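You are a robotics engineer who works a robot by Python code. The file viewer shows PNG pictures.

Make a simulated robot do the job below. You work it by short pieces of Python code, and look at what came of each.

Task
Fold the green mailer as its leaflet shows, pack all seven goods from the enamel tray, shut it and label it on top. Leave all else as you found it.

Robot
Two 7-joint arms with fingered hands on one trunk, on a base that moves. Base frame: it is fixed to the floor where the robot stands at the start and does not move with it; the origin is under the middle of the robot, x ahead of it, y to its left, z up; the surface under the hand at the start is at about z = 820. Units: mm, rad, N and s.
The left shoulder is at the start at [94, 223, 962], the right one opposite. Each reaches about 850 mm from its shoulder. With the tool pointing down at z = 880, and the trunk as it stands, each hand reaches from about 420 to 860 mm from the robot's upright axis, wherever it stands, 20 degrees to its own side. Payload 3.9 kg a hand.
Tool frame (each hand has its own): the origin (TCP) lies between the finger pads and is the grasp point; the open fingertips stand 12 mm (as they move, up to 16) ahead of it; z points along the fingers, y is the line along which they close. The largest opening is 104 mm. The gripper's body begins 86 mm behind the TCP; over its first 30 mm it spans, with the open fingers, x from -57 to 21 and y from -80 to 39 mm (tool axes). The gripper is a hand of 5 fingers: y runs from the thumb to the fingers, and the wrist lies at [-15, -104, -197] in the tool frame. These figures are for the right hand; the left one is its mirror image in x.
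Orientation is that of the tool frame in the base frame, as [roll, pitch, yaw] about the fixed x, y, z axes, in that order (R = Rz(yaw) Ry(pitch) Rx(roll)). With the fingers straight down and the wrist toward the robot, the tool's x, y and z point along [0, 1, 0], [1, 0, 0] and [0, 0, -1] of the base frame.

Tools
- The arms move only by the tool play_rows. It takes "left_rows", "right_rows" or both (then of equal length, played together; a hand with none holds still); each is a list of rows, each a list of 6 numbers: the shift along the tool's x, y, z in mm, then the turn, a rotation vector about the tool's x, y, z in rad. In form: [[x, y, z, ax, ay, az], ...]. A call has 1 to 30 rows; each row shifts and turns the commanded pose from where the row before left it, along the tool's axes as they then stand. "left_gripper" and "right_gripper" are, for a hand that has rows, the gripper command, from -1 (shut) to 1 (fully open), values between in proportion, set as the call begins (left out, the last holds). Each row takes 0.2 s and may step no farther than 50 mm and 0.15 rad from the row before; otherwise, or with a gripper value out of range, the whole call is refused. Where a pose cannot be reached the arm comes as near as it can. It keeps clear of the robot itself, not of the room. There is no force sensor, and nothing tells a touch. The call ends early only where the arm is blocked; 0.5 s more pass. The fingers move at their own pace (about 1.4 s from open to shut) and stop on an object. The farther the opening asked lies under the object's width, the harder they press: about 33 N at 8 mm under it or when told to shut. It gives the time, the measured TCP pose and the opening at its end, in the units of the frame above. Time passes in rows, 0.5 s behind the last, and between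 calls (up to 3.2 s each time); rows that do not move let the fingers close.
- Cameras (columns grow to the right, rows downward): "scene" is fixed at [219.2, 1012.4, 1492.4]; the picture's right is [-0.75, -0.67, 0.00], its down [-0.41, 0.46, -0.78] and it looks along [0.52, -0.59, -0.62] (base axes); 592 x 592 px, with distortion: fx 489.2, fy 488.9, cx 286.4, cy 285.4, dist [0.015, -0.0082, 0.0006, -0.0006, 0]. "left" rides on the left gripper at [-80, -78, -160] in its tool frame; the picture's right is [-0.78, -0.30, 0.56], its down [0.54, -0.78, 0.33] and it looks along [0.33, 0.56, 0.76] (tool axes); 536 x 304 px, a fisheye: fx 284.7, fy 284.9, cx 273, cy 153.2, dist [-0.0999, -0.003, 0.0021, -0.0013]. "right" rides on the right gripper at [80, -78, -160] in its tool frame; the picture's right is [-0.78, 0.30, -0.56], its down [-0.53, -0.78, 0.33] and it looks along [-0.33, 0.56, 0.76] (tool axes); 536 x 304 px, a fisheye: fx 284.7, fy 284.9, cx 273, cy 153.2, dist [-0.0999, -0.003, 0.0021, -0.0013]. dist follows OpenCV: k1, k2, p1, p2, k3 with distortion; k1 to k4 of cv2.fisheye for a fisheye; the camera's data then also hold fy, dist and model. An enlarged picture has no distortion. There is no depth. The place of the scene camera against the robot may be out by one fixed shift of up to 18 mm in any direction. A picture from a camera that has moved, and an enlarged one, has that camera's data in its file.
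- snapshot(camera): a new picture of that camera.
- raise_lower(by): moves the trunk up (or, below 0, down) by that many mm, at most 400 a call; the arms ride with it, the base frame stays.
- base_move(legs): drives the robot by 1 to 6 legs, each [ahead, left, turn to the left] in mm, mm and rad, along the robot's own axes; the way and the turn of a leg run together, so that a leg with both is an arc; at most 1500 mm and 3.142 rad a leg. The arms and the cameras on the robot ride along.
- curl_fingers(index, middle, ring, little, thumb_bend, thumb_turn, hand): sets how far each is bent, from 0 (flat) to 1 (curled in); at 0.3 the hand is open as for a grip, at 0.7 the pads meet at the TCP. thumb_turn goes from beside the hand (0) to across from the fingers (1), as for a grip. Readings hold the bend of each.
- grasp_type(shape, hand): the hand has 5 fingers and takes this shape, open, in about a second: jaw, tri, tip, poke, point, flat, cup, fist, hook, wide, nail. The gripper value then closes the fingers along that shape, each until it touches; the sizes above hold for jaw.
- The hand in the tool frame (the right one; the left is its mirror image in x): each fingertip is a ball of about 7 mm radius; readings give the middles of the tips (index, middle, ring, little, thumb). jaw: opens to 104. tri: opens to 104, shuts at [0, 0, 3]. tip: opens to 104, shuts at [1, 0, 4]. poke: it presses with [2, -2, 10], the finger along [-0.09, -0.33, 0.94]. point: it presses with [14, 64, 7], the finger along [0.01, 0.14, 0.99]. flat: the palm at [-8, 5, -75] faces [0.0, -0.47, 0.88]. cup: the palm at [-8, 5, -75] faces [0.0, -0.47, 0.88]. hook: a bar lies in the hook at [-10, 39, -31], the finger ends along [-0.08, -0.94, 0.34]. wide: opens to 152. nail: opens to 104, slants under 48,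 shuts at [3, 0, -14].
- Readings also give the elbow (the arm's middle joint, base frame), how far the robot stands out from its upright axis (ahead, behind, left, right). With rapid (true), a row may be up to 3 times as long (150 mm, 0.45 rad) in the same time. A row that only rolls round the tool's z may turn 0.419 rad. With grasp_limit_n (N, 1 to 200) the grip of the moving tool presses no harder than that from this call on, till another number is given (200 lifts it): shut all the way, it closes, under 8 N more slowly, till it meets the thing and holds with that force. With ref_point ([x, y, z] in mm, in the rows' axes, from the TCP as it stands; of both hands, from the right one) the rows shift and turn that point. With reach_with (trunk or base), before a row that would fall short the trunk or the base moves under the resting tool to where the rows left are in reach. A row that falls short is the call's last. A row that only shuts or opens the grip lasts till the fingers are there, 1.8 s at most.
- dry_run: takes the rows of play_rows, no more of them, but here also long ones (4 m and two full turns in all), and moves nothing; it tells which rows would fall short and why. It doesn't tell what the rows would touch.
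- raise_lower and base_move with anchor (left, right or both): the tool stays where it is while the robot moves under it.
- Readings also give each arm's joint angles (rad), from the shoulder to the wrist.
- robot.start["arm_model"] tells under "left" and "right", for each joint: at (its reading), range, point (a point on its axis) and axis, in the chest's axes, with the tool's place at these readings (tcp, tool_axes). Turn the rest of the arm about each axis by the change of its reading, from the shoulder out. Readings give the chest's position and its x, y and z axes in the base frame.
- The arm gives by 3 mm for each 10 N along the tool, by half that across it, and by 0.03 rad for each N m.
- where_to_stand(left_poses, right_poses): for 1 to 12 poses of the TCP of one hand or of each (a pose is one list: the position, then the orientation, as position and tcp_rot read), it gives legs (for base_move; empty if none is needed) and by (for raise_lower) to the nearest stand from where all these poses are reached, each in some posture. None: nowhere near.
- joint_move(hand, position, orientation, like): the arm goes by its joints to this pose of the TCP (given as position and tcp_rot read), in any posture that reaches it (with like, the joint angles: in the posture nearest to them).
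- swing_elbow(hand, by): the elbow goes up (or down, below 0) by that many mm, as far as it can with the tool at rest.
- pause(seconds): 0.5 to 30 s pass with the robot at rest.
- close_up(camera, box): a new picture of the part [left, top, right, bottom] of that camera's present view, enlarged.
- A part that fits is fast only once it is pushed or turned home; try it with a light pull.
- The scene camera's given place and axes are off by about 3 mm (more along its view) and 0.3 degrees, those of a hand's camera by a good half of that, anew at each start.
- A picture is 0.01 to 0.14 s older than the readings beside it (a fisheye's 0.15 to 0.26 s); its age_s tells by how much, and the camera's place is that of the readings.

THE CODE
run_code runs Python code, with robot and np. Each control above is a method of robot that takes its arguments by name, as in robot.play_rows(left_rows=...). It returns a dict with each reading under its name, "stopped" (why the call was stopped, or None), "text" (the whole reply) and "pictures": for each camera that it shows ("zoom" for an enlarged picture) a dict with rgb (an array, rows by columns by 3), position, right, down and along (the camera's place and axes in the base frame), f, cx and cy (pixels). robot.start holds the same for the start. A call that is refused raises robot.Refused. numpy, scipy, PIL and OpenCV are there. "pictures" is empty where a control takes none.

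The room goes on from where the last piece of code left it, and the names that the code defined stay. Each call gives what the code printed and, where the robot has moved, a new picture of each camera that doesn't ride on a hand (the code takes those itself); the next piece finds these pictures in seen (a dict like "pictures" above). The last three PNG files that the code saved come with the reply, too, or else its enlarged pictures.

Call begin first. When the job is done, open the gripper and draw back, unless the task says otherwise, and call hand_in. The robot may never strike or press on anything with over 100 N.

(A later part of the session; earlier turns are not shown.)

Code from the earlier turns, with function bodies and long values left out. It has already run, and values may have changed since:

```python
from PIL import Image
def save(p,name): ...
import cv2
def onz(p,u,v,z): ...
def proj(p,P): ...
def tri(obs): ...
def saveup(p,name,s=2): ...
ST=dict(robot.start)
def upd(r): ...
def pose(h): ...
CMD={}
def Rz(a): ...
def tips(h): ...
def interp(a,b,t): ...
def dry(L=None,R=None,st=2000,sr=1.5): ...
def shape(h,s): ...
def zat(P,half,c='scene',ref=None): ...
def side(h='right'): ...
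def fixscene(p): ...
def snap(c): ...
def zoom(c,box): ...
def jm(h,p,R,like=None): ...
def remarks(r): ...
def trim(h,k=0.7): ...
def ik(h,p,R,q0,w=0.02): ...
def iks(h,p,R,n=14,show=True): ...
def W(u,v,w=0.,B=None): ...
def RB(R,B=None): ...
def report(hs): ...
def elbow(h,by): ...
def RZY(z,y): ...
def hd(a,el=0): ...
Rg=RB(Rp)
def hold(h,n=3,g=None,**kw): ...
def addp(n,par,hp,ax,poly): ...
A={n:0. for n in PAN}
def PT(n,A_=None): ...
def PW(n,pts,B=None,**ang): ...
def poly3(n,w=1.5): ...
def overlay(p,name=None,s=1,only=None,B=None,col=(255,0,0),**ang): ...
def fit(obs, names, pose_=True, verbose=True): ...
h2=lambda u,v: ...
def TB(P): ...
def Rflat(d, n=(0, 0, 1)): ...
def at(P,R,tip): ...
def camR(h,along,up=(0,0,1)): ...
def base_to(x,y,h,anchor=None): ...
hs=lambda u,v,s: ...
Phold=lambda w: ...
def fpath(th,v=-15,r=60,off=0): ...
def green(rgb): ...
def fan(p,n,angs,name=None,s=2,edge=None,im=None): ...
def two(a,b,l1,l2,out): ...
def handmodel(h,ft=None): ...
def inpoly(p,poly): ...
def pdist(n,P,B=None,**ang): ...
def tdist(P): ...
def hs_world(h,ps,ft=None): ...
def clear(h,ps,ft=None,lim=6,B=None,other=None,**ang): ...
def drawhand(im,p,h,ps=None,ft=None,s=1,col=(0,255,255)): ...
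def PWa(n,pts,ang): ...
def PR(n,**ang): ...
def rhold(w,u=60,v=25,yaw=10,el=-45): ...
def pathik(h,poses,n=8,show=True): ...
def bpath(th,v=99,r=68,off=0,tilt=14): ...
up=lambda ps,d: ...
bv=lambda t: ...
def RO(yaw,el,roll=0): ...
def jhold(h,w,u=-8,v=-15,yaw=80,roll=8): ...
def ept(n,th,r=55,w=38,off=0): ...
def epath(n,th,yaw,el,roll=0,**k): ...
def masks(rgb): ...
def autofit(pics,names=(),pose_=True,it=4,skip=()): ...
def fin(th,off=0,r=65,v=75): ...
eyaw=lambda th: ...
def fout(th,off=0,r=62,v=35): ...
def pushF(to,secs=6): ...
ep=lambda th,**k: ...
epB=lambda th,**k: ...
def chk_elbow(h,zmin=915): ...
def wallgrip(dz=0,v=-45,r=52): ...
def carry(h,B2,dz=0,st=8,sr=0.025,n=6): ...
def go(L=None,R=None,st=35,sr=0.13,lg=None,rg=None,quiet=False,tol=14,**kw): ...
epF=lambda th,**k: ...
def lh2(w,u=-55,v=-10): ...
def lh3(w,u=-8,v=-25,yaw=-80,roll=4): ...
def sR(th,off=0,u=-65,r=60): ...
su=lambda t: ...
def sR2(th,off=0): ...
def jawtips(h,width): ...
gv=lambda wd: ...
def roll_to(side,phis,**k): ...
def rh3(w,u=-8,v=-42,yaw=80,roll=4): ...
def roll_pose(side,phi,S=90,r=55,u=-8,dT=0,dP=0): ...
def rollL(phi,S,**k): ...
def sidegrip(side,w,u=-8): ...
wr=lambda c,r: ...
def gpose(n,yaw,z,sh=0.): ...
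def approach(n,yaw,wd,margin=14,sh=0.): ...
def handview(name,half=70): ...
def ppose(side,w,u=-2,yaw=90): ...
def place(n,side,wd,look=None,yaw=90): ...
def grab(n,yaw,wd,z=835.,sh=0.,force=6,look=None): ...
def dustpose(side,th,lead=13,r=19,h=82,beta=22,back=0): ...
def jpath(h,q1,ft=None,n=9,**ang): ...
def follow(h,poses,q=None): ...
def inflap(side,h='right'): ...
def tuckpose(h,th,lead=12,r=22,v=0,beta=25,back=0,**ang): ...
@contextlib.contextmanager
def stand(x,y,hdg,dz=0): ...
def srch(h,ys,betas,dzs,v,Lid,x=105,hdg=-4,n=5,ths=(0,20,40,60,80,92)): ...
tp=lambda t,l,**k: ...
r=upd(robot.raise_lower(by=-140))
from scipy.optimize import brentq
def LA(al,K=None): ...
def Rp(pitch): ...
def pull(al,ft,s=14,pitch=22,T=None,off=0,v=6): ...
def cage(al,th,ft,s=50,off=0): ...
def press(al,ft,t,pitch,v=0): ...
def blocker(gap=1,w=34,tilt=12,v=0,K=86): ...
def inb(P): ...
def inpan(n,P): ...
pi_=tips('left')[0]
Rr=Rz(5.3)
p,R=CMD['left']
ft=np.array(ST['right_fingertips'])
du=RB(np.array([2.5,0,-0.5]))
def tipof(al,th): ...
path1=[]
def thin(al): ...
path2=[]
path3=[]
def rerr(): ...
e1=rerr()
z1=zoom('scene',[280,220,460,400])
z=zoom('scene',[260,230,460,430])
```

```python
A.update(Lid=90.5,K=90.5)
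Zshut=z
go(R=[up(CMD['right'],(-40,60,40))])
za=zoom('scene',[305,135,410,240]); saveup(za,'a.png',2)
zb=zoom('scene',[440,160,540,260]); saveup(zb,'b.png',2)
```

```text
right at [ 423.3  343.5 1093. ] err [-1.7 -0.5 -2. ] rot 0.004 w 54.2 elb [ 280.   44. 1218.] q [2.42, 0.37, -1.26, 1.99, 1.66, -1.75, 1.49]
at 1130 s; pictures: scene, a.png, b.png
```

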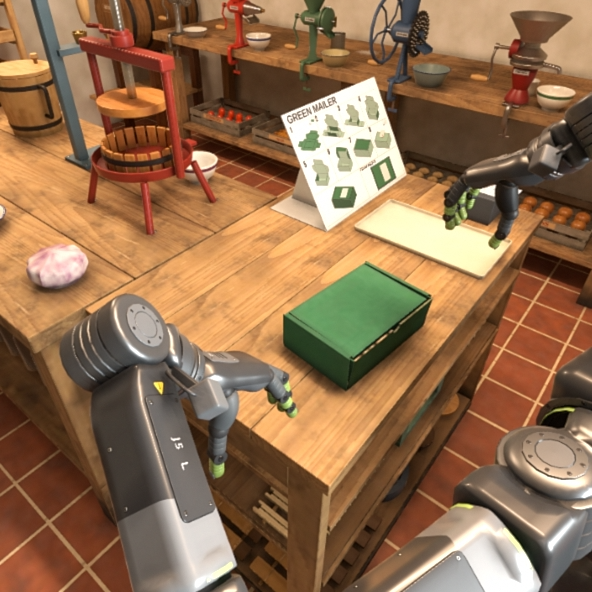

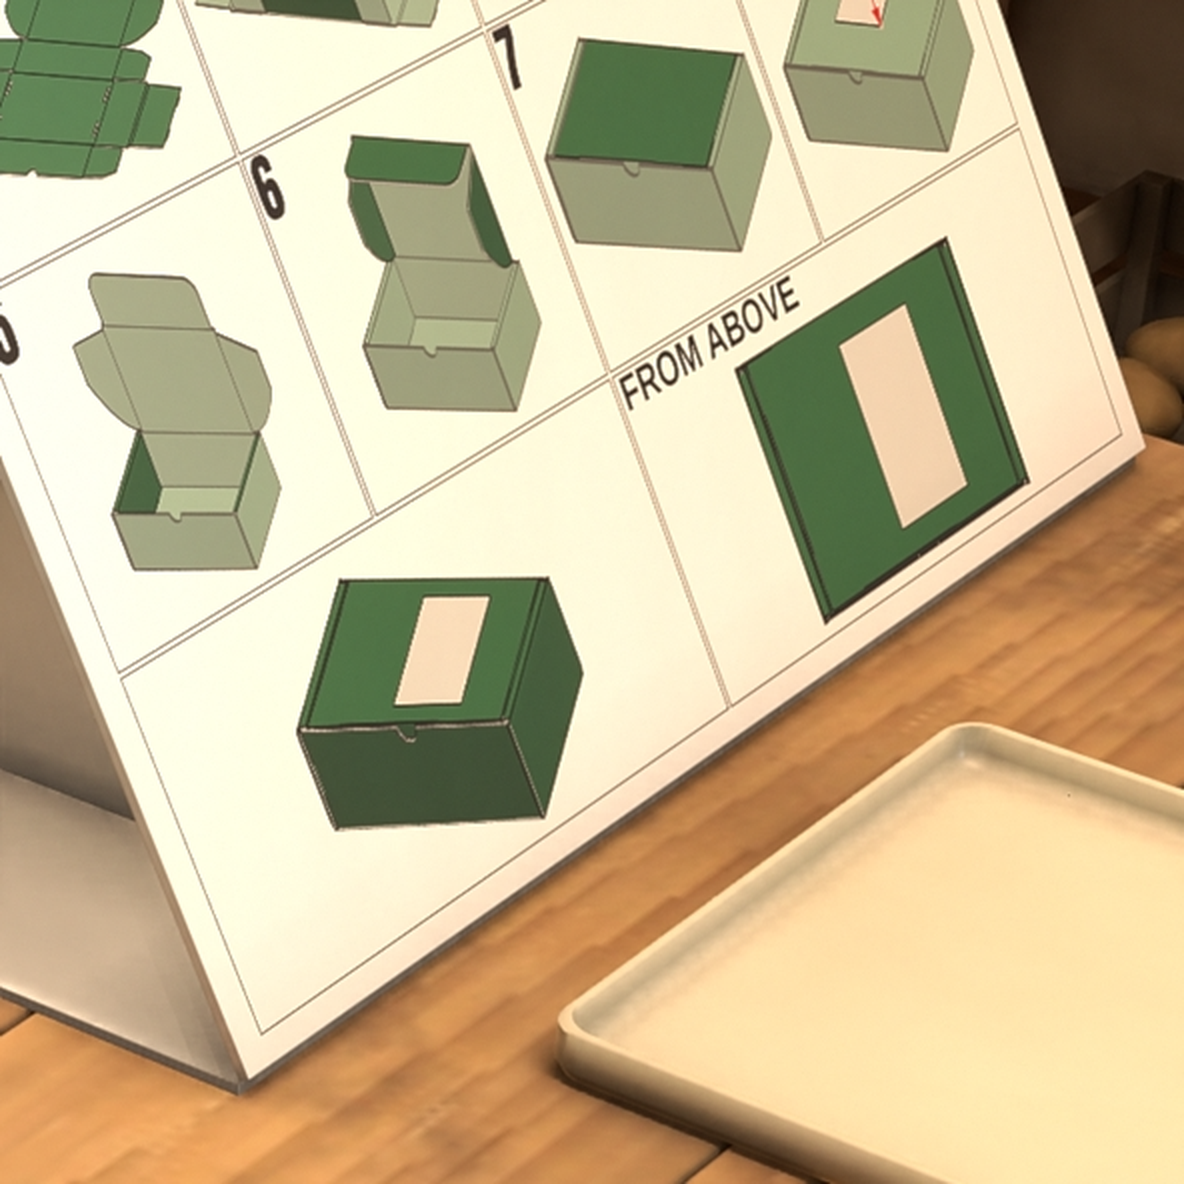

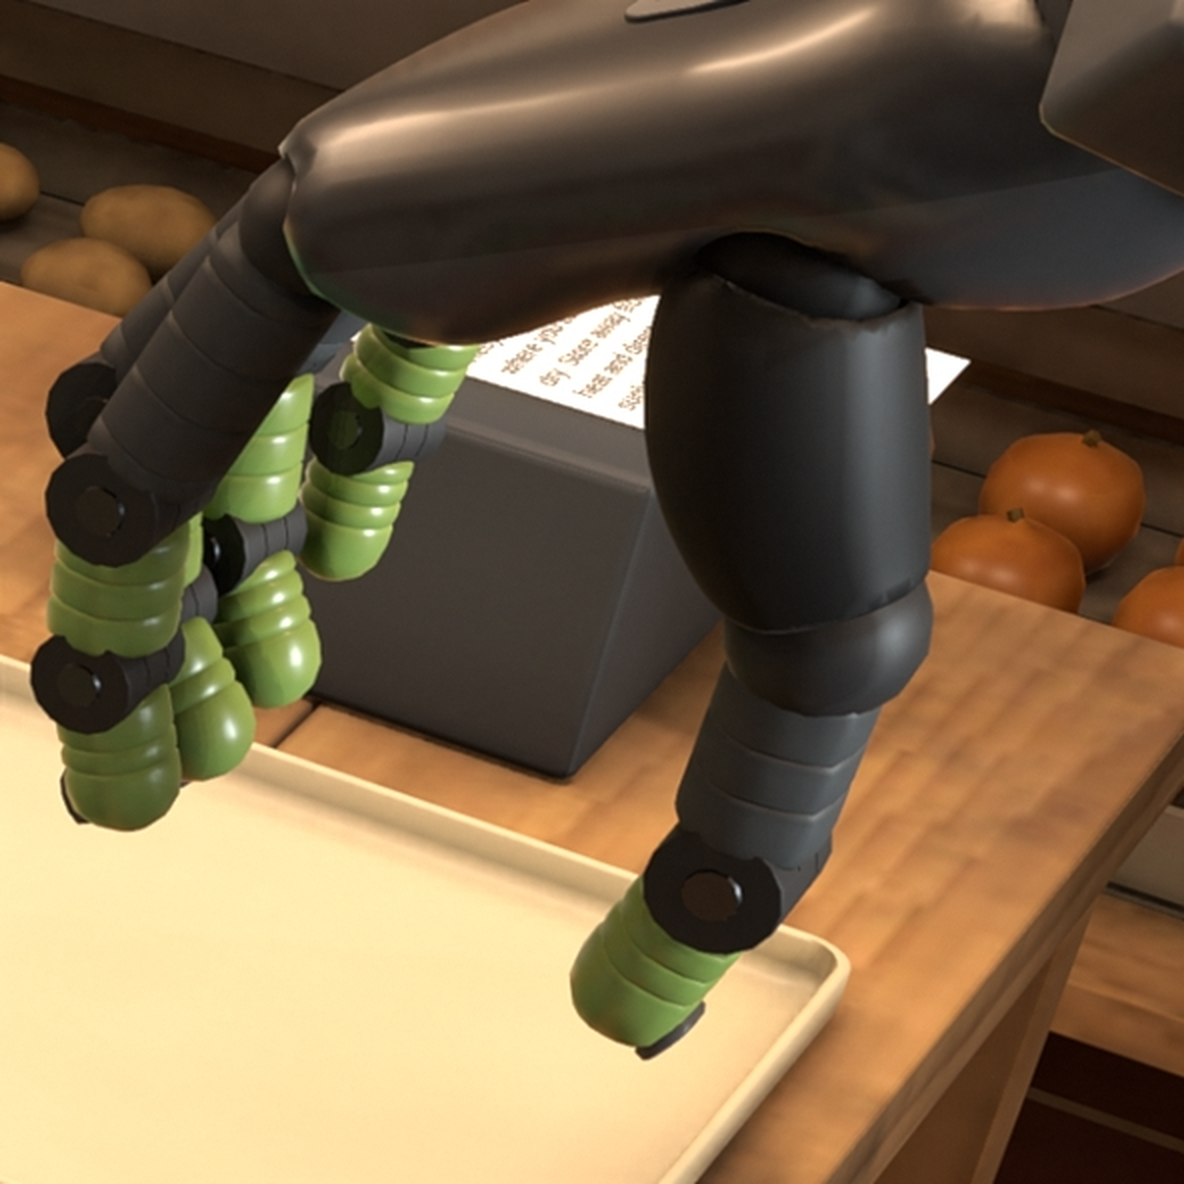

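```python
zf=zoom('scene',[362,148,404,190]); saveup(zf,'a.png',2)
z8=zoom('scene',[362,112,400,150]); saveup(z8,'b.png',2)
Hm=cv2.getPerspectiveTransform(np.float32([[737,370],[945,238],[1028,482],[826,622]]),np.float32([[118,78],[-118,78],[-118,-78],[118,-78]]))
print(cv2.perspectiveTransform(np.float32([[[839,346],[905,304],[967,484],[903,529]]]),Hm))
```

```text
[[[ 17.7  57.3]
  [-57.9  57.1]
  [-58.1 -57.1]
  [ 17.3 -57.7]]]
at 1130 s; pictures: a.png, b.png
```

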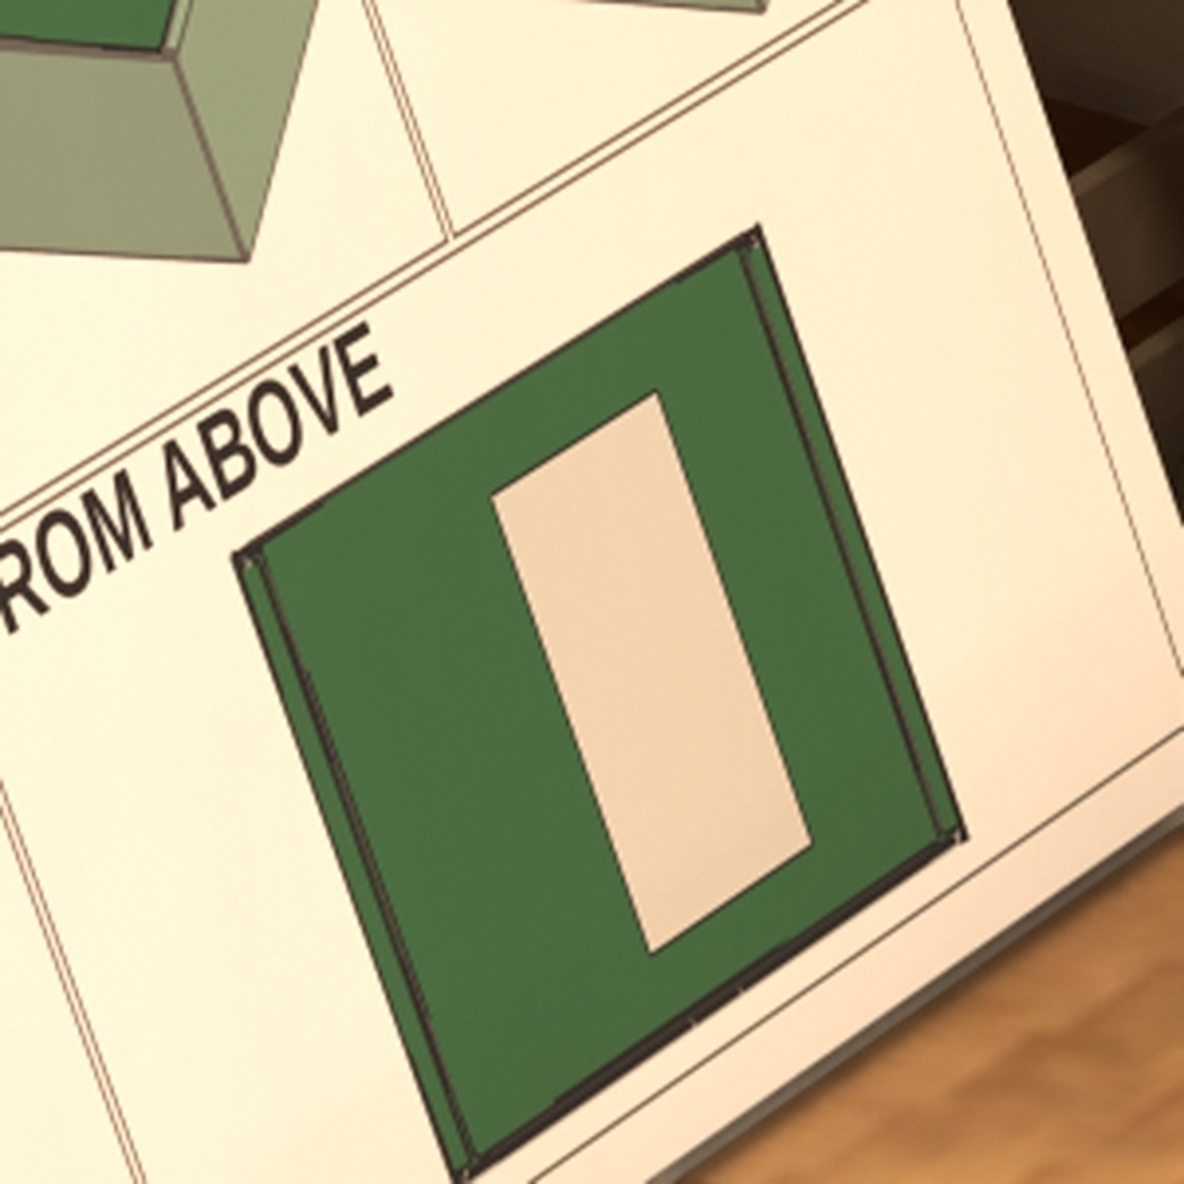

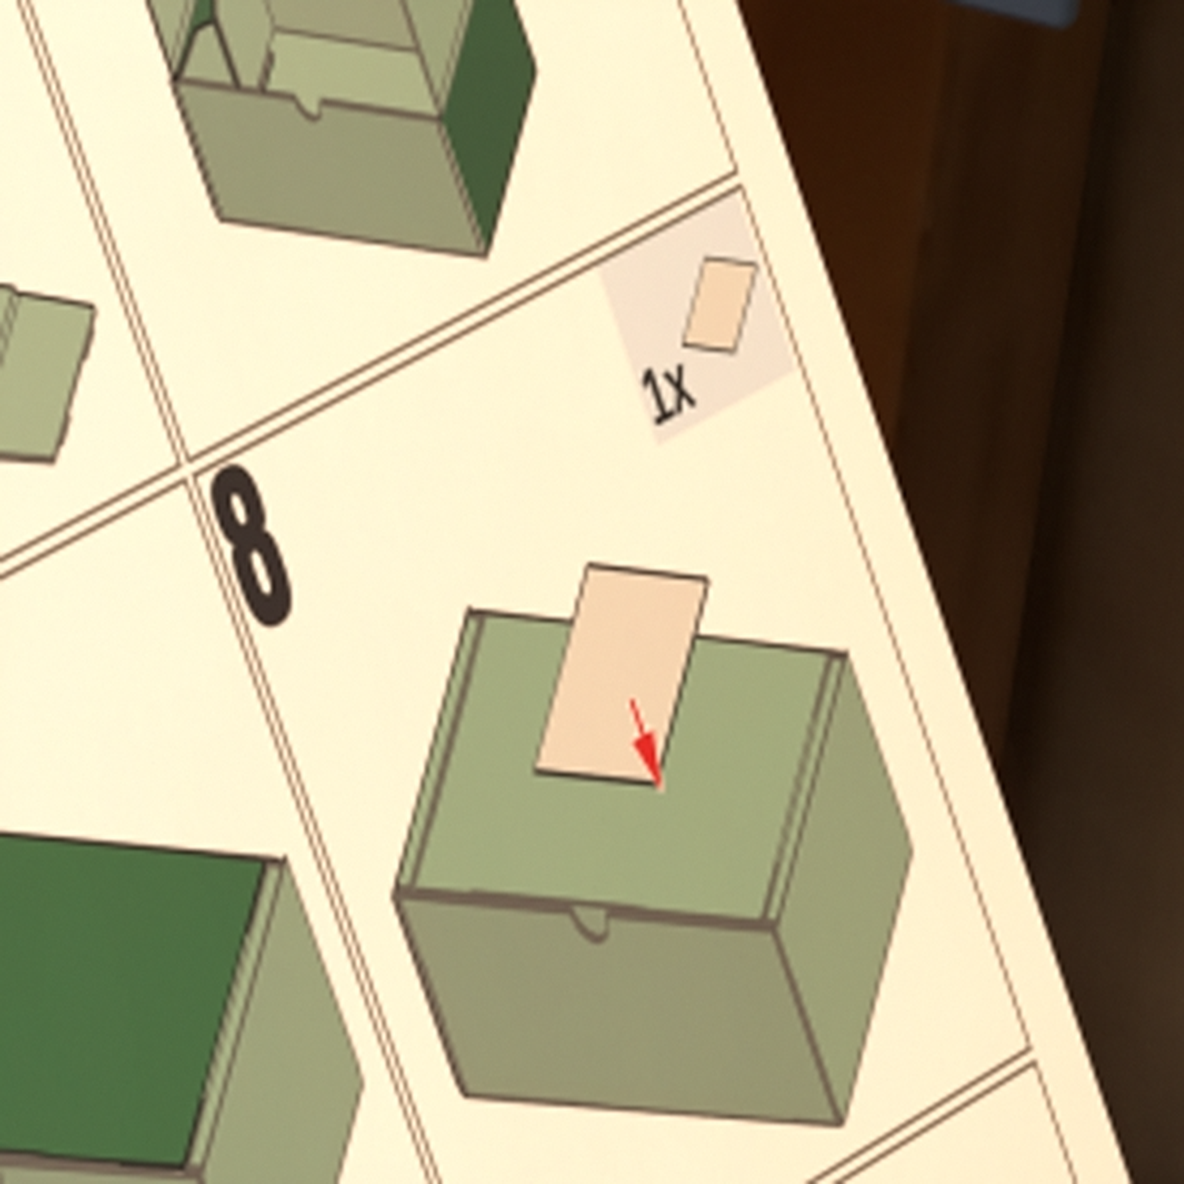

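```python
go(L=[up(CMD['left'],(-40,-60,60))],R=[up(CMD['right'],(0,-130,0))])
base_to(-40,20,0.0)
report(['left','right'])
zs=zoom('scene',[440,160,540,260]); saveup(zs,'a.png',2)
pr=snap('right'); saveup(pr,'r.png',2)
```

```text
left at [ 432.5  709.  1048.5] err [ 0.2 -0.7  1.3] rot 0.004 w 94.8 elb [ 308.  945. 1036.] q [1.7, 1.52, -0.74, 1.87, -0.65, 1.9, 2.66]
right at [ 423.5  213.  1094.2] err [-1.5 -1.  -0.8] rot 0.004 w 54.2 elb [ 217.  -52. 1166.] q [2.33, 0.76, -1.21, 2.08, 1.66, -1.74, 1.18]
[] None [-40.9, 10.4, 0.013]
left at [ 235.1  373.9 1047.4] err [0. 0. 0.] rot 0.000 w 94.8 elb [  49.  562. 1039.] q [1.7, 1.52, -0.74, 1.87, -0.65, 1.9, 2.66]
right at [ 366.9 -105.  1093.8] err [0. 0. 0.] rot 0.000 w 54.2 elb [ 239. -416. 1163.] q [2.33, 0.76, -1.21, 2.08, 1.66, -1.74, 1.18]
at 1134 s; pictures: scene, a.png, r.png
```

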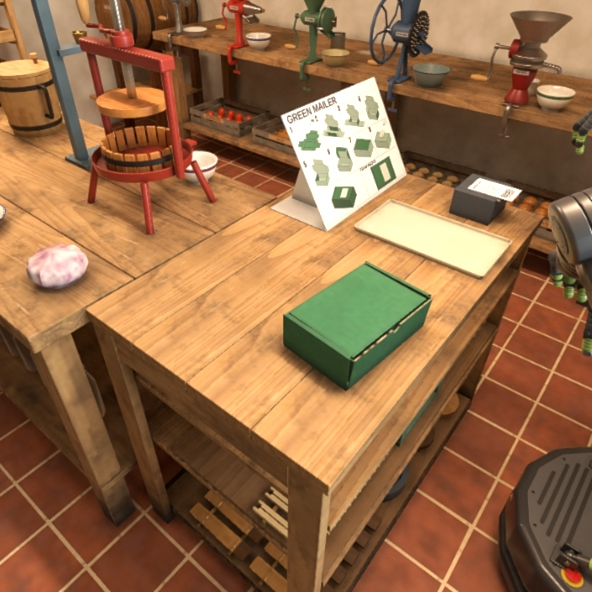

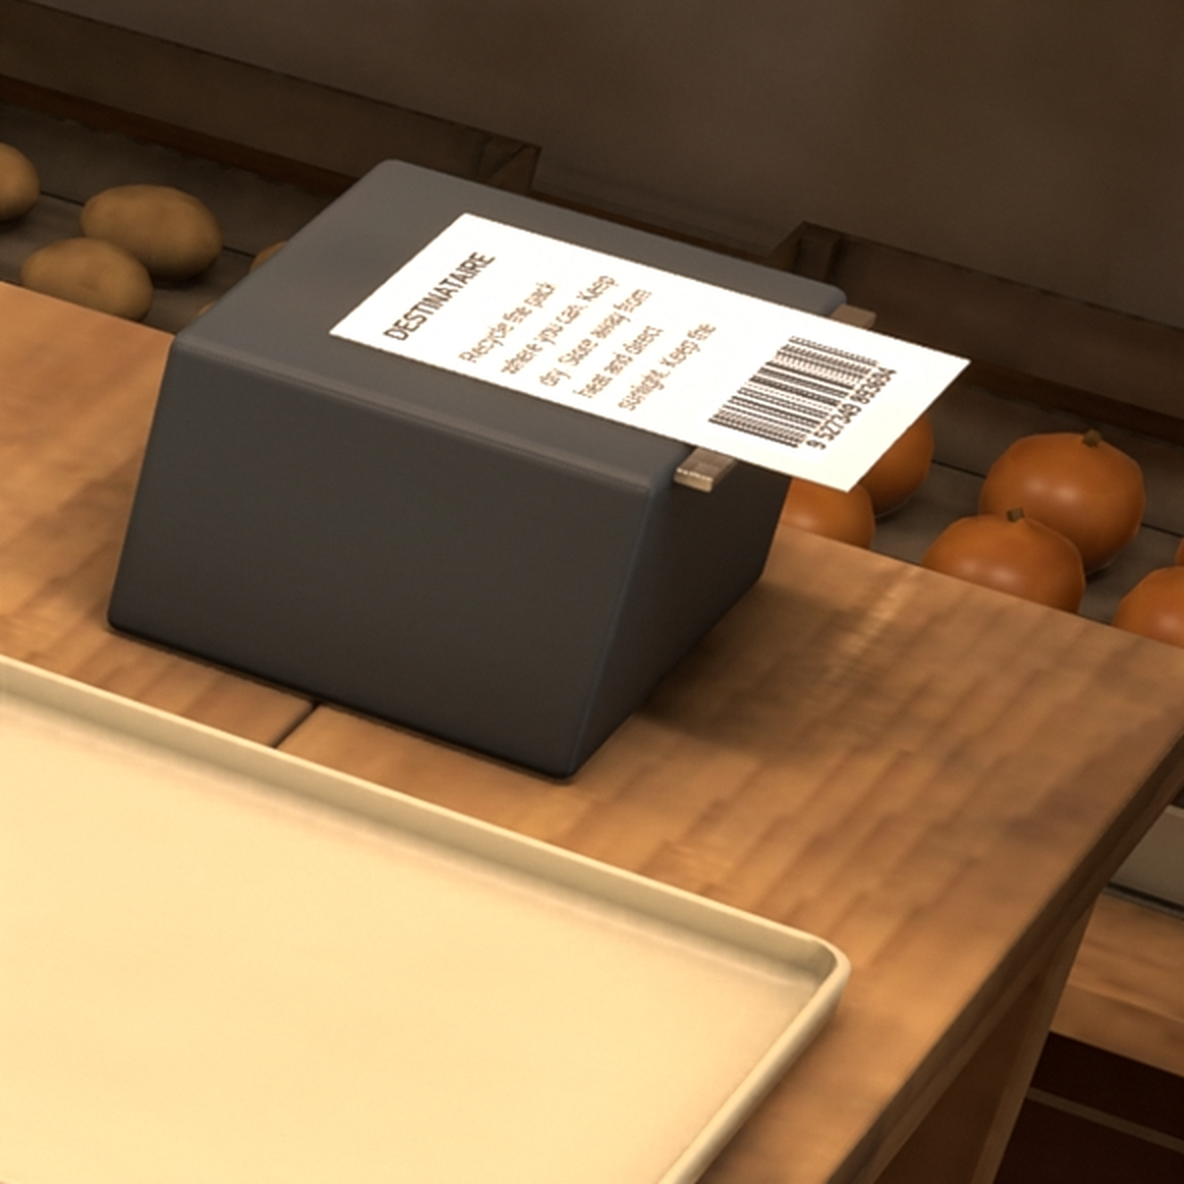

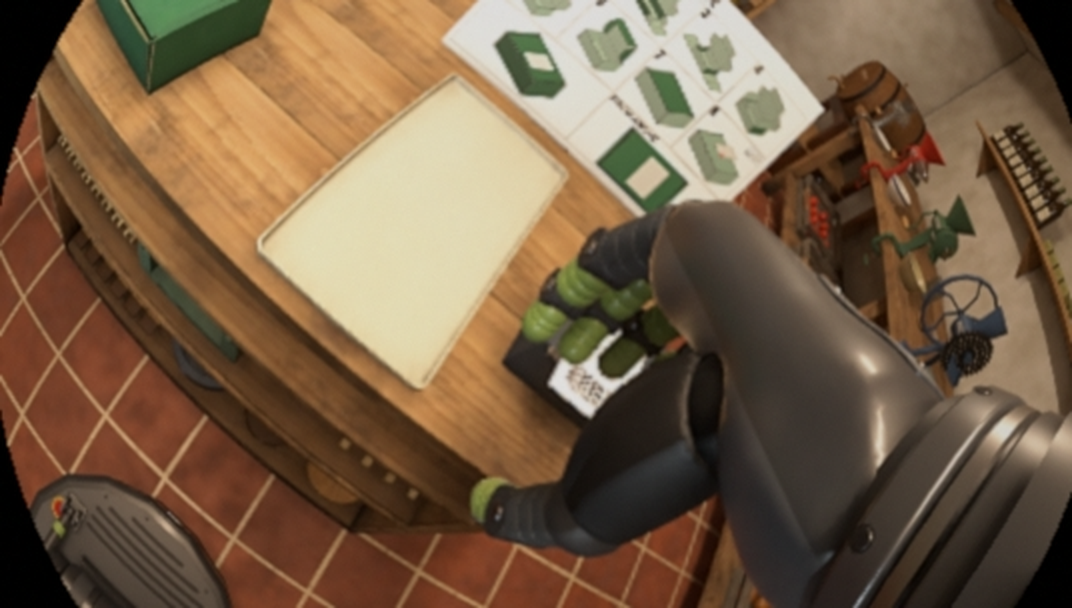

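```python
LC=[hs(330,332,2),hs(466,213,2),hs(970,360,2),hs(846,491,2)]
for zt in (885,895,905):
    P=np.array([onz(zs,*c,zt) for c in LC]); print(zt,np.round(P[:,:2],1).tolist(),[round(np.linalg.norm(P[i]-P[(i+1)%4]),1) for i in range(4)])
b=onz(zs,*hs(570,779,2),820); print('printer front-left bottom',b,'back-left',onz(zs,*hs(107,626,2),820),'front-right',onz(zs,*hs(762,577,2),820))
for zt in (885,895,905): print(onz(zs,*hs(652,490,2),zt))
print('table edge',onz(zs,*hs(1184,745,2),820),onz(zs,*hs(900,1060,2),820))
go(R=[(np.array([470,-290,1010.]),RO(-10,-50))])
pr=snap('right'); saveup(pr,'r.png',2)
```

```text
885 [[637.4, -203.3], [640.2, -280.9], [524.7, -286.0], [521.9, -207.8]] [np.float64(77.7), np.float64(115.6), np.float64(78.2), np.float64(115.6)]
895 [[630.4, -183.2], [633.2, -259.5], [519.6, -264.5], [516.9, -187.6]] [np.float64(76.4), np.float64(113.7), np.float64(76.9), np.float64(113.7)]
905 [[623.5, -163.1], [626.2, -238.2], [514.6, -243.1], [511.9, -167.5]] [np.float64(75.1), np.float64(111.8), np.float64(75.6), np.float64(111.7)]
printer front-left bottom [ 548.9 -168.6  820. ] back-left [ 656.3 -162.4  820. ] front-right [ 553.  -284.9  820. ]
[ 553.2 -180.4  885. ]
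[ 547.7 -160.7  895. ]
[ 542.2 -141.   905. ]
table edge [ 452.8 -273.6  820. ] [ 452.2 -107.4  820. ]
right at [ 470.9 -291.4 1006.9] err [ 0.9 -1.4 -3.1] rot 0.007 w 54.2 elb [ 114. -526. 1036.] q [1.89, 1.38, -1.39, 2.45, 0.53, -1.33, 1.33]
at 1136 s; pictures: scene, r.png
```

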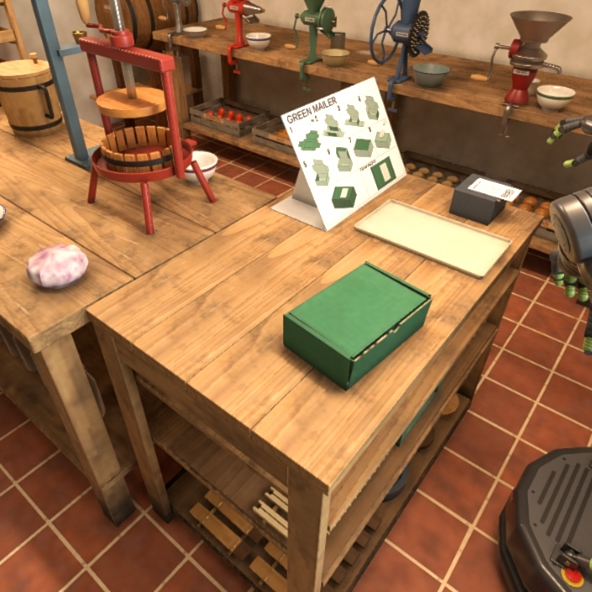

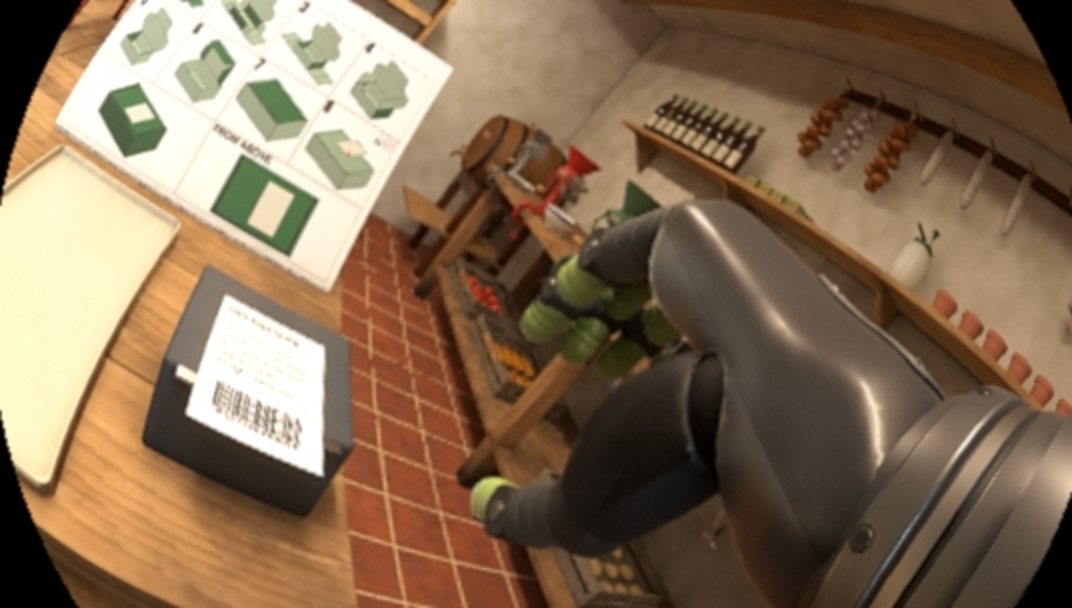

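```python
zr=zoom('right',[60,120,200,260]); saveup(zr,'a.png',2)
def quad(p,thr=200,seed=None):
    g=p['rgb'].min(2); m=(g>thr).astype(np.uint8); m=cv2.morphologyEx(m,cv2.MORPH_CLOSE,np.ones((5,5),np.uint8))
    cs,_=cv2.findContours(m,cv2.RETR_EXTERNAL,cv2.CHAIN_APPROX_NONE)
    c=max(cs,key=cv2.contourArea) if seed is None else max(cs,key=lambda c:cv2.pointPolygonTest(c,(float(seed[0]),float(seed[1])),True))
    h=cv2.convexHull(c); q=cv2.approxPolyDP(h,0.03*cv2.arcLength(h,True),True)[:,0].astype(float)
    return q
LP=np.array([onz(zs,*c,892) for c in LC])
q=quad(zr,170,proj(zr,LP.mean(0))[0]); print(q, proj(zr,LP))
out=[]
for i in range(4):
    j=np.linalg.norm(q-proj(zr,LP[i])[0],axis=1).argmin(); X,e=tri([(zs,*LC[i]),(zr,*q[j])]); out.append(X); print(X,np.round(e,1))
LP=np.array(out); print([round(np.linalg.norm(LP[i]-LP[(i+1)%4]),1) for i in range(4)])
```

```text
[[300. 129.]
 [444. 189.]
 [430. 342.]
 [219. 284.]] [[315.8 137.2]
 [456.9 196.8]
 [448.8 351.3]
 [242.1 294.2]]
[ 629.6 -181.5  895.2] [0.7 0.7]
[ 632.1 -256.7  895.8] [0.5 0.5]
[ 518.6 -260.6  896.6] [0.3 0.3]
[ 516.3 -185.9  895.7] [0.2 0.2]
[np.float64(75.2), np.float64(113.6), np.float64(74.8), np.float64(113.4)]
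at 1136 s; pictures: a.png
```

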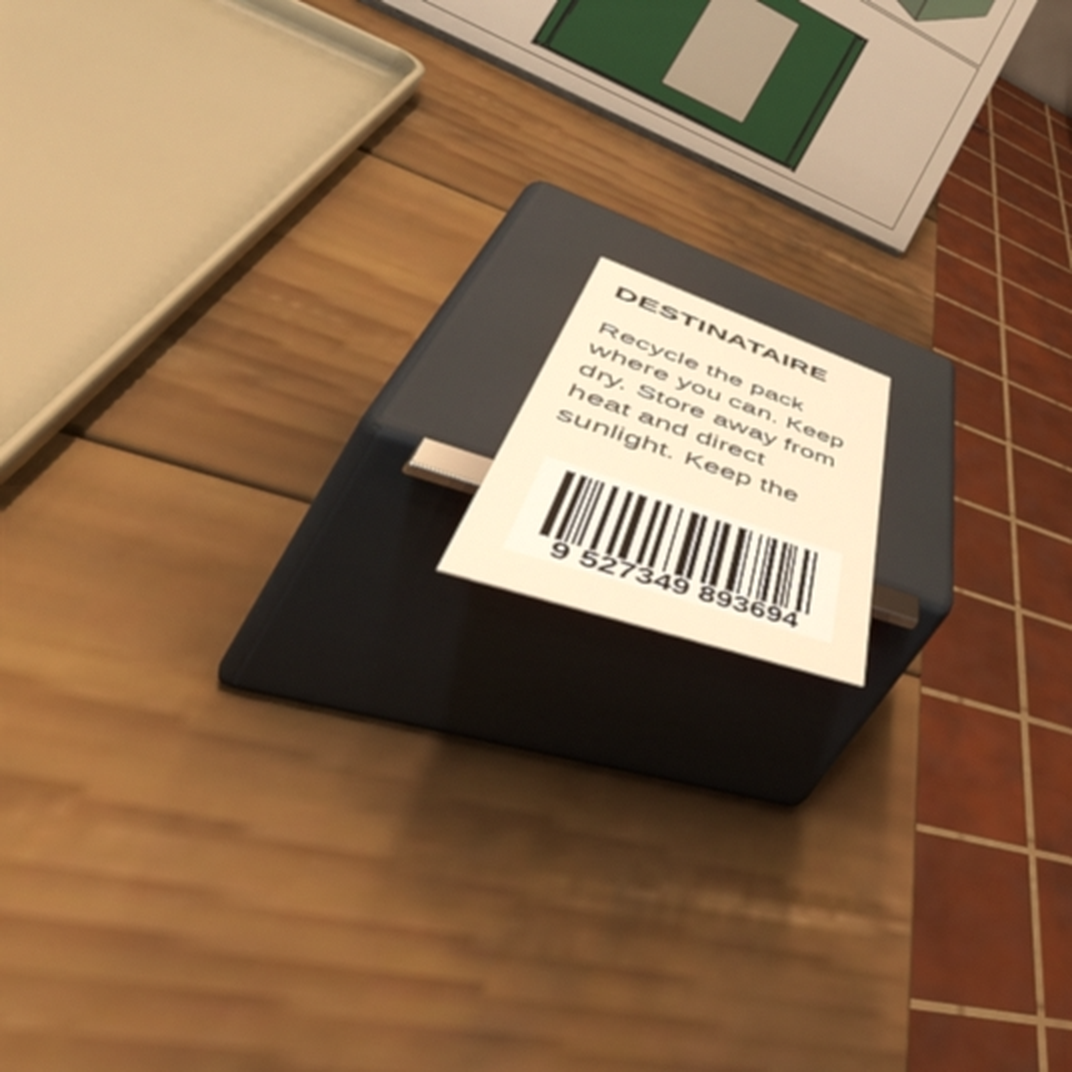

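```python
go(R=[(np.array([420,-260,1010.]),RO(0,-45))])
shape('right','tri'); hold('right',6,-1,grasp_limit_n=200); ftc=np.array(ST['right_fingertips']); print(ftc)
hold('right',4,gv(30)); print(np.array(ST['right_fingertips']))
Ln=(LP[2]+LP[3])/2; Ln[2]=895.4; Ld=(LP[0]+LP[1])/2-Ln; Lyaw=np.degrees(np.arctan2(Ld[1],Ld[0])); print(Ln,Lyaw)
Rg=RO(Lyaw,0); pick=(Ln+hd(Lyaw)*(10-3.5),Rg)
P,r,N=hs_world('right',pick)
for nm in dict.fromkeys(N): 
    k=N==nm; print(nm,'xmax %.0f zmin %.0f'%((P[k,0]+r[k]).max(),(P[k,2]-r[k]).min()),end='; ')
print()
follow('right',[interp(CMD['right'],up(pick,(-70,0,0)),t) for t in (0.33,0.66,1)]+[pick])
dry(R=[up(pick,(-70,0,0)),pick])
```

```text
REMARK ['right hand out of reach, approached as far as the arm can: row 1 (row 1: joint 4 at its end (1 is at the shoulder); short by 14.0 mm and 0.035 rad)']
STOPPED None True True
right at [ 455.6 -282.8 1008.8] err [ 35.6 -22.8  -1.2] rot 0.141 w 54.2 elb [  98. -529. 1035.] q [1.88, 1.43, -1.38, 2.51, 0.52, -1.28, 1.34]
Traceback (most recent call last):
  File "code174", line 2, in <module>
    go(R=[(np.array([420,-260,1010.]),RO(0,-45))])
    ~~^^^^^^^^^^^^^^^^^^^^^^^^^^^^^^^^^^^^^^^^^^^^
  File "code77", line 22, in go
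    raise RuntimeError('stopped')
RuntimeError: stopped
at 1137 s; pictures: scene
```

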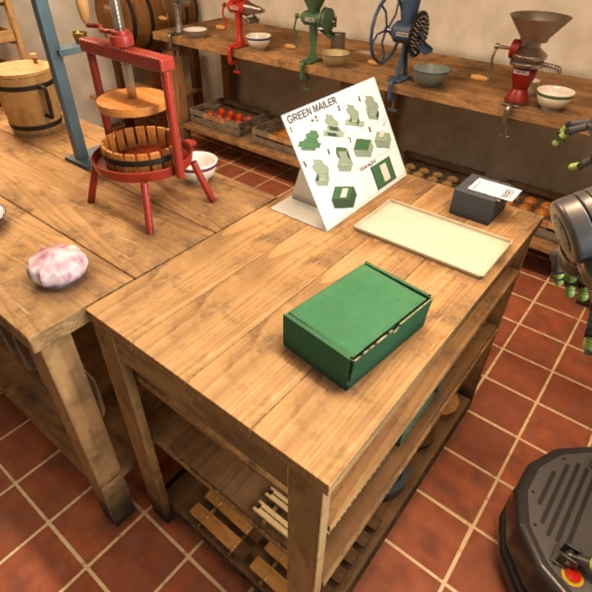

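```python
base_to(-125,10,0.0)
shape('right','tri'); hold('right',6,-1,grasp_limit_n=200); ftc=np.array(ST['right_fingertips']); print(ftc)
hold('right',4,gv(30)); print(np.array(ST['right_fingertips']))
Ln=(LP[2]+LP[3])/2; Ln[2]=895.4; Ld=(LP[0]+LP[1])/2-Ln; Lyaw=np.degrees(np.arctan2(Ld[1],Ld[0])); print(Ln,Lyaw)
Rg=RO(Lyaw,0); pick=(Ln+hd(Lyaw)*(10-3.5),Rg)
P,r,N=hs_world('right',pick)
for nm in dict.fromkeys(N): 
    k=N==nm; print(nm,'xmax %.0f zmin %.0f'%((P[k,0]+r[k]).max(),(P[k,2]-r[k]).min()),end='; ')
print()
follow('right',[interp(CMD['right'],up(pick,(-70,0,0)),t) for t in (0.33,0.66,1)]+[pick])
dry(R=[up(pick,(-70,0,0)),pick])
```

```text
[] None [-122.1, 12.3, -0.003]
[[  7.8  34.6   8. ]
 [-11.4 -14.7  -8.8]
 [-25.1  -7.1 -59.8]
 [-36.3  -7.6 -65.7]
 [  5.   21.7 -10.2]]
[[  8.7  22.5   3.6]
 [ -8.7  22.1   3.8]
 [-24.9  -6.4 -55.5]
 [-36.1  -8.9 -62.2]
 [  0.1 -23.7   2.8]]
[ 517.4 -223.3  895.4] 2.0982766932229984
idx1 xmax 498 zmin 919; idx2 xmax 524 zmin 913; idxT xmax 534 zmin 911; palm xmax 460 zmin 850; mid1 xmax 497 zmin 923; mid2 xmax 524 zmin 917; midT xmax 535 zmin 910; ring1 xmax 498 zmin 917; ring2 xmax 498 zmin 892; ringT xmax 476 zmin 882; lit1 xmax 489 zmin 900; lit2 xmax 489 zmin 885; litT xmax 470 zmin 880; th1 xmax 486 zmin 846; th2 xmax 522 zmin 848; thT xmax 534 zmin 864; flange xmax 424 zmin 778; wrist xmax 384 zmin 735; cam xmax 377 zmin 791; 
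0.1 m 0.03 [1.33, 1.35, -1.26, 2.49, -0.23, -1.21, 1.61] [  24. -529.  990.]
0.0 m 0.23 [0.83, 1.15, -1.02, 2.28, -0.9, -1.11, 1.81] [  35. -505.  908.]
0.0 m 0.59 [0.69, 0.91, -0.99, 1.92, -1.52, -1.08, 2.17] [  50. -461.  838.]
0.0 m 0.72 [0.81, 0.77, -0.96, 1.67, -1.56, -0.96, 2.28] [  90. -430.  828.]
right hand would fall short: row 1 (row 1: joint 4 at its end (1 is at the shoulder); short by 153.0 mm and 0.838 rad; another posture of the arm reaches the last pose; with reach_with the robot looks for a place from which the rows are in reach)
right fingertips at the last pose, as now bent (base frame): [[527.0, -214.0, 918.0], [528.0, -231.0, 918.0], [469.0, -250.0, 889.0], [463.0, -262.0, 887.0], [526.0, -223.0, 873.0]]
at 1148 s; pictures: scene
```

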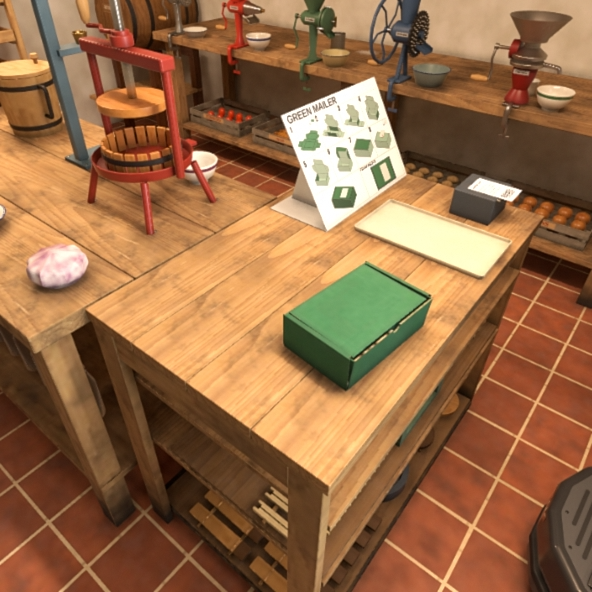

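```python
for s in ('tri','tip'):
    shape('right',s); hold('right',5,gv(24)); print(s,'open',np.array(ST['right_fingertips']).tolist(),ST['right_gripper_width'])
    hold('right',12,-1,grasp_limit_n=5); print(s,'shut',np.array(ST['right_fingertips']).tolist(),ST['right_gripper_width'])
    hold('right',4,gv(30))
pre=up(pick,(-70,0,0))
mid=(np.array([450,-240,930.]),RO(0,-25))
dry(R=[up(CMD['right'],(60,20,-30)),mid,pre,pick])
```

```text
tri open [[9.3, 18.6, 4.4], [-9.0, 18.6, 2.7], [-24.9, -6.4, -55.5], [-37.7, -7.4, -61.5], [-0.2, -20.1, 2.9]] 24.6
tri shut [[9.1, 2.9, 3.6], [-9.4, 4.0, 3.4], [-24.9, -4.9, -64.3], [-37.1, -6.1, -69.2], [-0.5, -4.6, 1.9]] 0.0
tip open [[1.0, 18.8, 4.2], [-8.4, -4.7, -46.9], [-24.6, -6.9, -54.8], [-36.7, -8.2, -61.3], [0.2, -20.5, 3.2]] 23.3
tip shut [[2.3, 3.5, 3.8], [-9.5, -2.8, -57.4], [-25.4, -5.0, -64.6], [-36.5, -5.9, -69.2], [-0.6, -6.7, 3.5]] 0.0
every row is in reach
right fingertips at the last pose, as now bent (base frame): [[527.0, -223.0, 918.0], [477.0, -234.0, 892.0], [469.0, -250.0, 889.0], [463.0, -262.0, 888.0], [526.0, -223.0, 873.0]]
at 1165 s; pictures: scene
```

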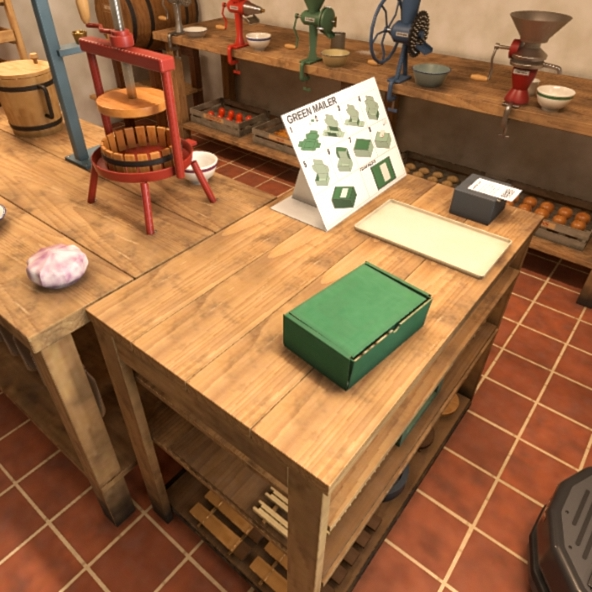

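```python
shape('right','tri'); hold('right',4,gv(30))
go(R=[up(CMD['right'],(60,20,-30)),mid,pre],st=25)
go(R=[up(pick,(-25,0,0))],st=12)
pr=snap('right'); zr=zat(Ln,70,'right',pr); zs2=zoom('scene',[470,160,550,240])
def drawlab(p,P,s,name,tipsh='right'):
    im=cv2.resize(p['rgb'],None,fx=s,fy=s,interpolation=cv2.INTER_CUBIC)
    Q=np.vstack([np.linspace(a,b,8) for a,b in zip(P,np.roll(P,-1,0))]); uv=(proj(p,Q)+.5)*s-.5
    cv2.polylines(im,[np.round(uv*8).astype(np.int32)],True,(255,0,0),1,cv2.LINE_AA,3)
    if tipsh:
        for T_ in tips(tipsh)[[0,1,4]]:
            u=(proj(p,T_)[0]+.5)*s-.5; cv2.circle(im,(int(u[0]),int(u[1])),int(7*p['f']*s/np.linalg.norm(T_-p['position'])),(255,255,0),1)
    Image.fromarray(im).save(name)
drawlab(zr,LP,1.8,'a.png'); drawlab(zs2,LP,1.8,'b.png')
```

```text
right at [ 452.7 -222.4  894.7] err [-1.2  0.6 -0.7] rot 0.006 w 31.0 elb [ 106. -473.  921.] q [1.22, 0.99, -1.68, 1.92, -1.33, -1.42, 2.23]
right at [ 499.2 -222.3  894.5] err [ 0.3  0.7 -0.9] rot 0.003 w 31.0 elb [ 126. -462.  917.] q [1.25, 0.92, -1.63, 1.77, -1.31, -1.35, 2.29]
at 1173 s; pictures: scene, a.png, b.png
```

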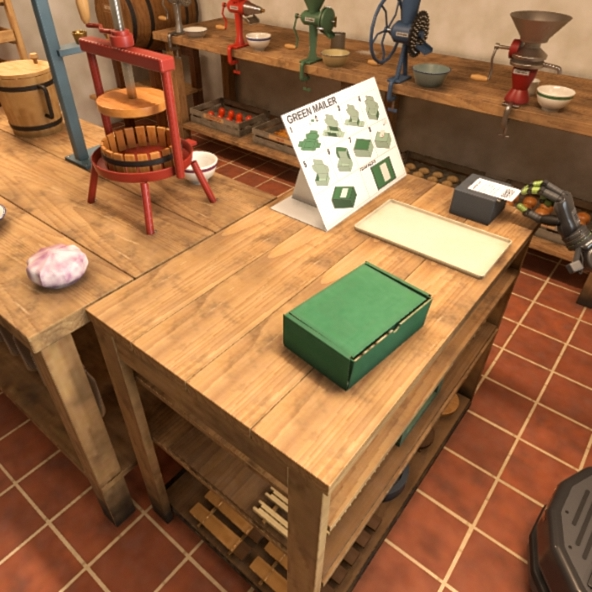

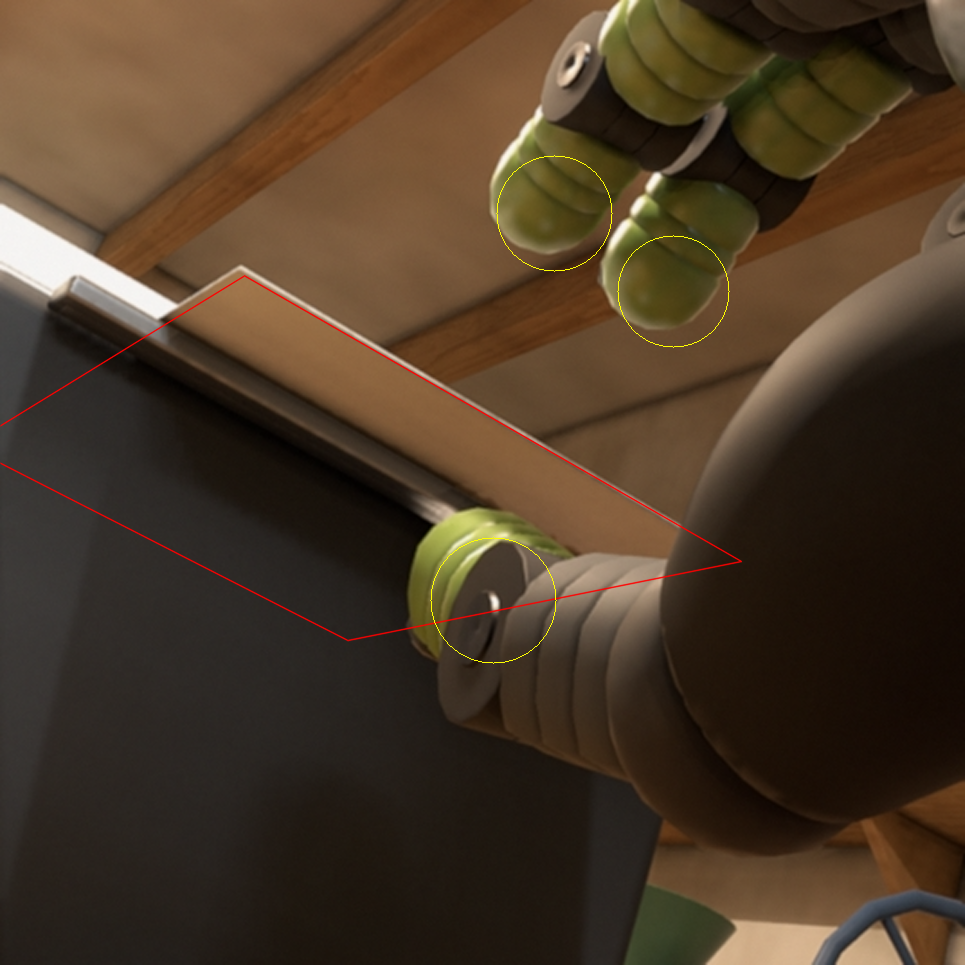

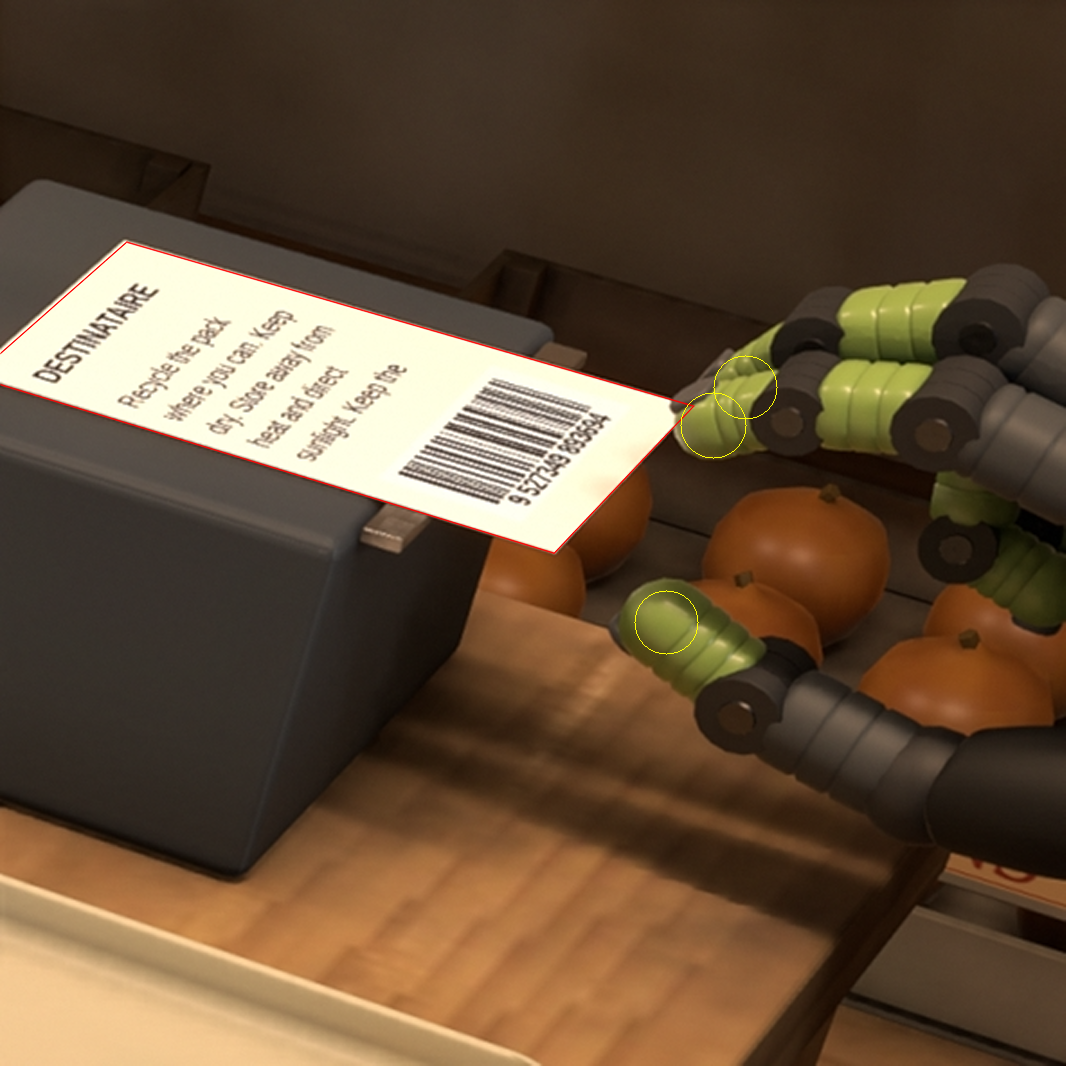

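```python
pick=(Ln+hd(Lyaw)*(12-3.0)+[0,0,0.8],Rg)
go(R=[pick],st=8)
hold('right',3,gv(14))
hold('right',12,-1,grasp_limit_n=7); print(np.array(ST['right_fingertips']).tolist(),ST['right_gripper_width']); report(['right'])
zs2=zoom('scene',[460,155,550,245]); drawlab(zs2,LP,1.5,'a.png')
go(R=[up(pick,(-2,0,5))],st=2)
zs2=zoom('scene',[460,155,550,245]); drawlab(zs2,LP,1.5,'b.png'); print(np.array(ST['right_fingertips']).tolist())
```

```text
right at [ 526.5 -223.1  896. ] err [ 0.1 -0.1 -0.2] rot 0.006 w 31.0 elb [ 139. -449.  917.] q [1.29, 0.87, -1.64, 1.68, -1.28, -1.31, 2.34]
[[8.1, 3.9, 4.3], [-9.3, 4.5, 2.9], [-24.5, -5.0, -64.5], [-37.1, -5.9, -69.8], [-1.1, -6.2, 3.2]] 0.0
right at [ 526.4 -223.   896.1] err [-0.  -0.  -0.1] rot 0.005 w 0.0 elb [ 139. -449.  917.] q [1.29, 0.87, -1.64, 1.68, -1.28, -1.31, 2.34]
right at [ 523.5 -223.7  900.3] err [-0.9 -0.7 -0.9] rot 0.005 w 0.0 elb [ 137. -453.  916.] q [1.29, 0.88, -1.64, 1.7, -1.28, -1.31, 2.33]
[[8.1, 3.9, 4.3], [-9.3, 4.5, 2.9], [-24.5, -5.0, -64.5], [-37.1, -5.9, -69.8], [-1.1, -6.2, 3.2]]
at 1180 s; pictures: scene, a.png, b.png
```

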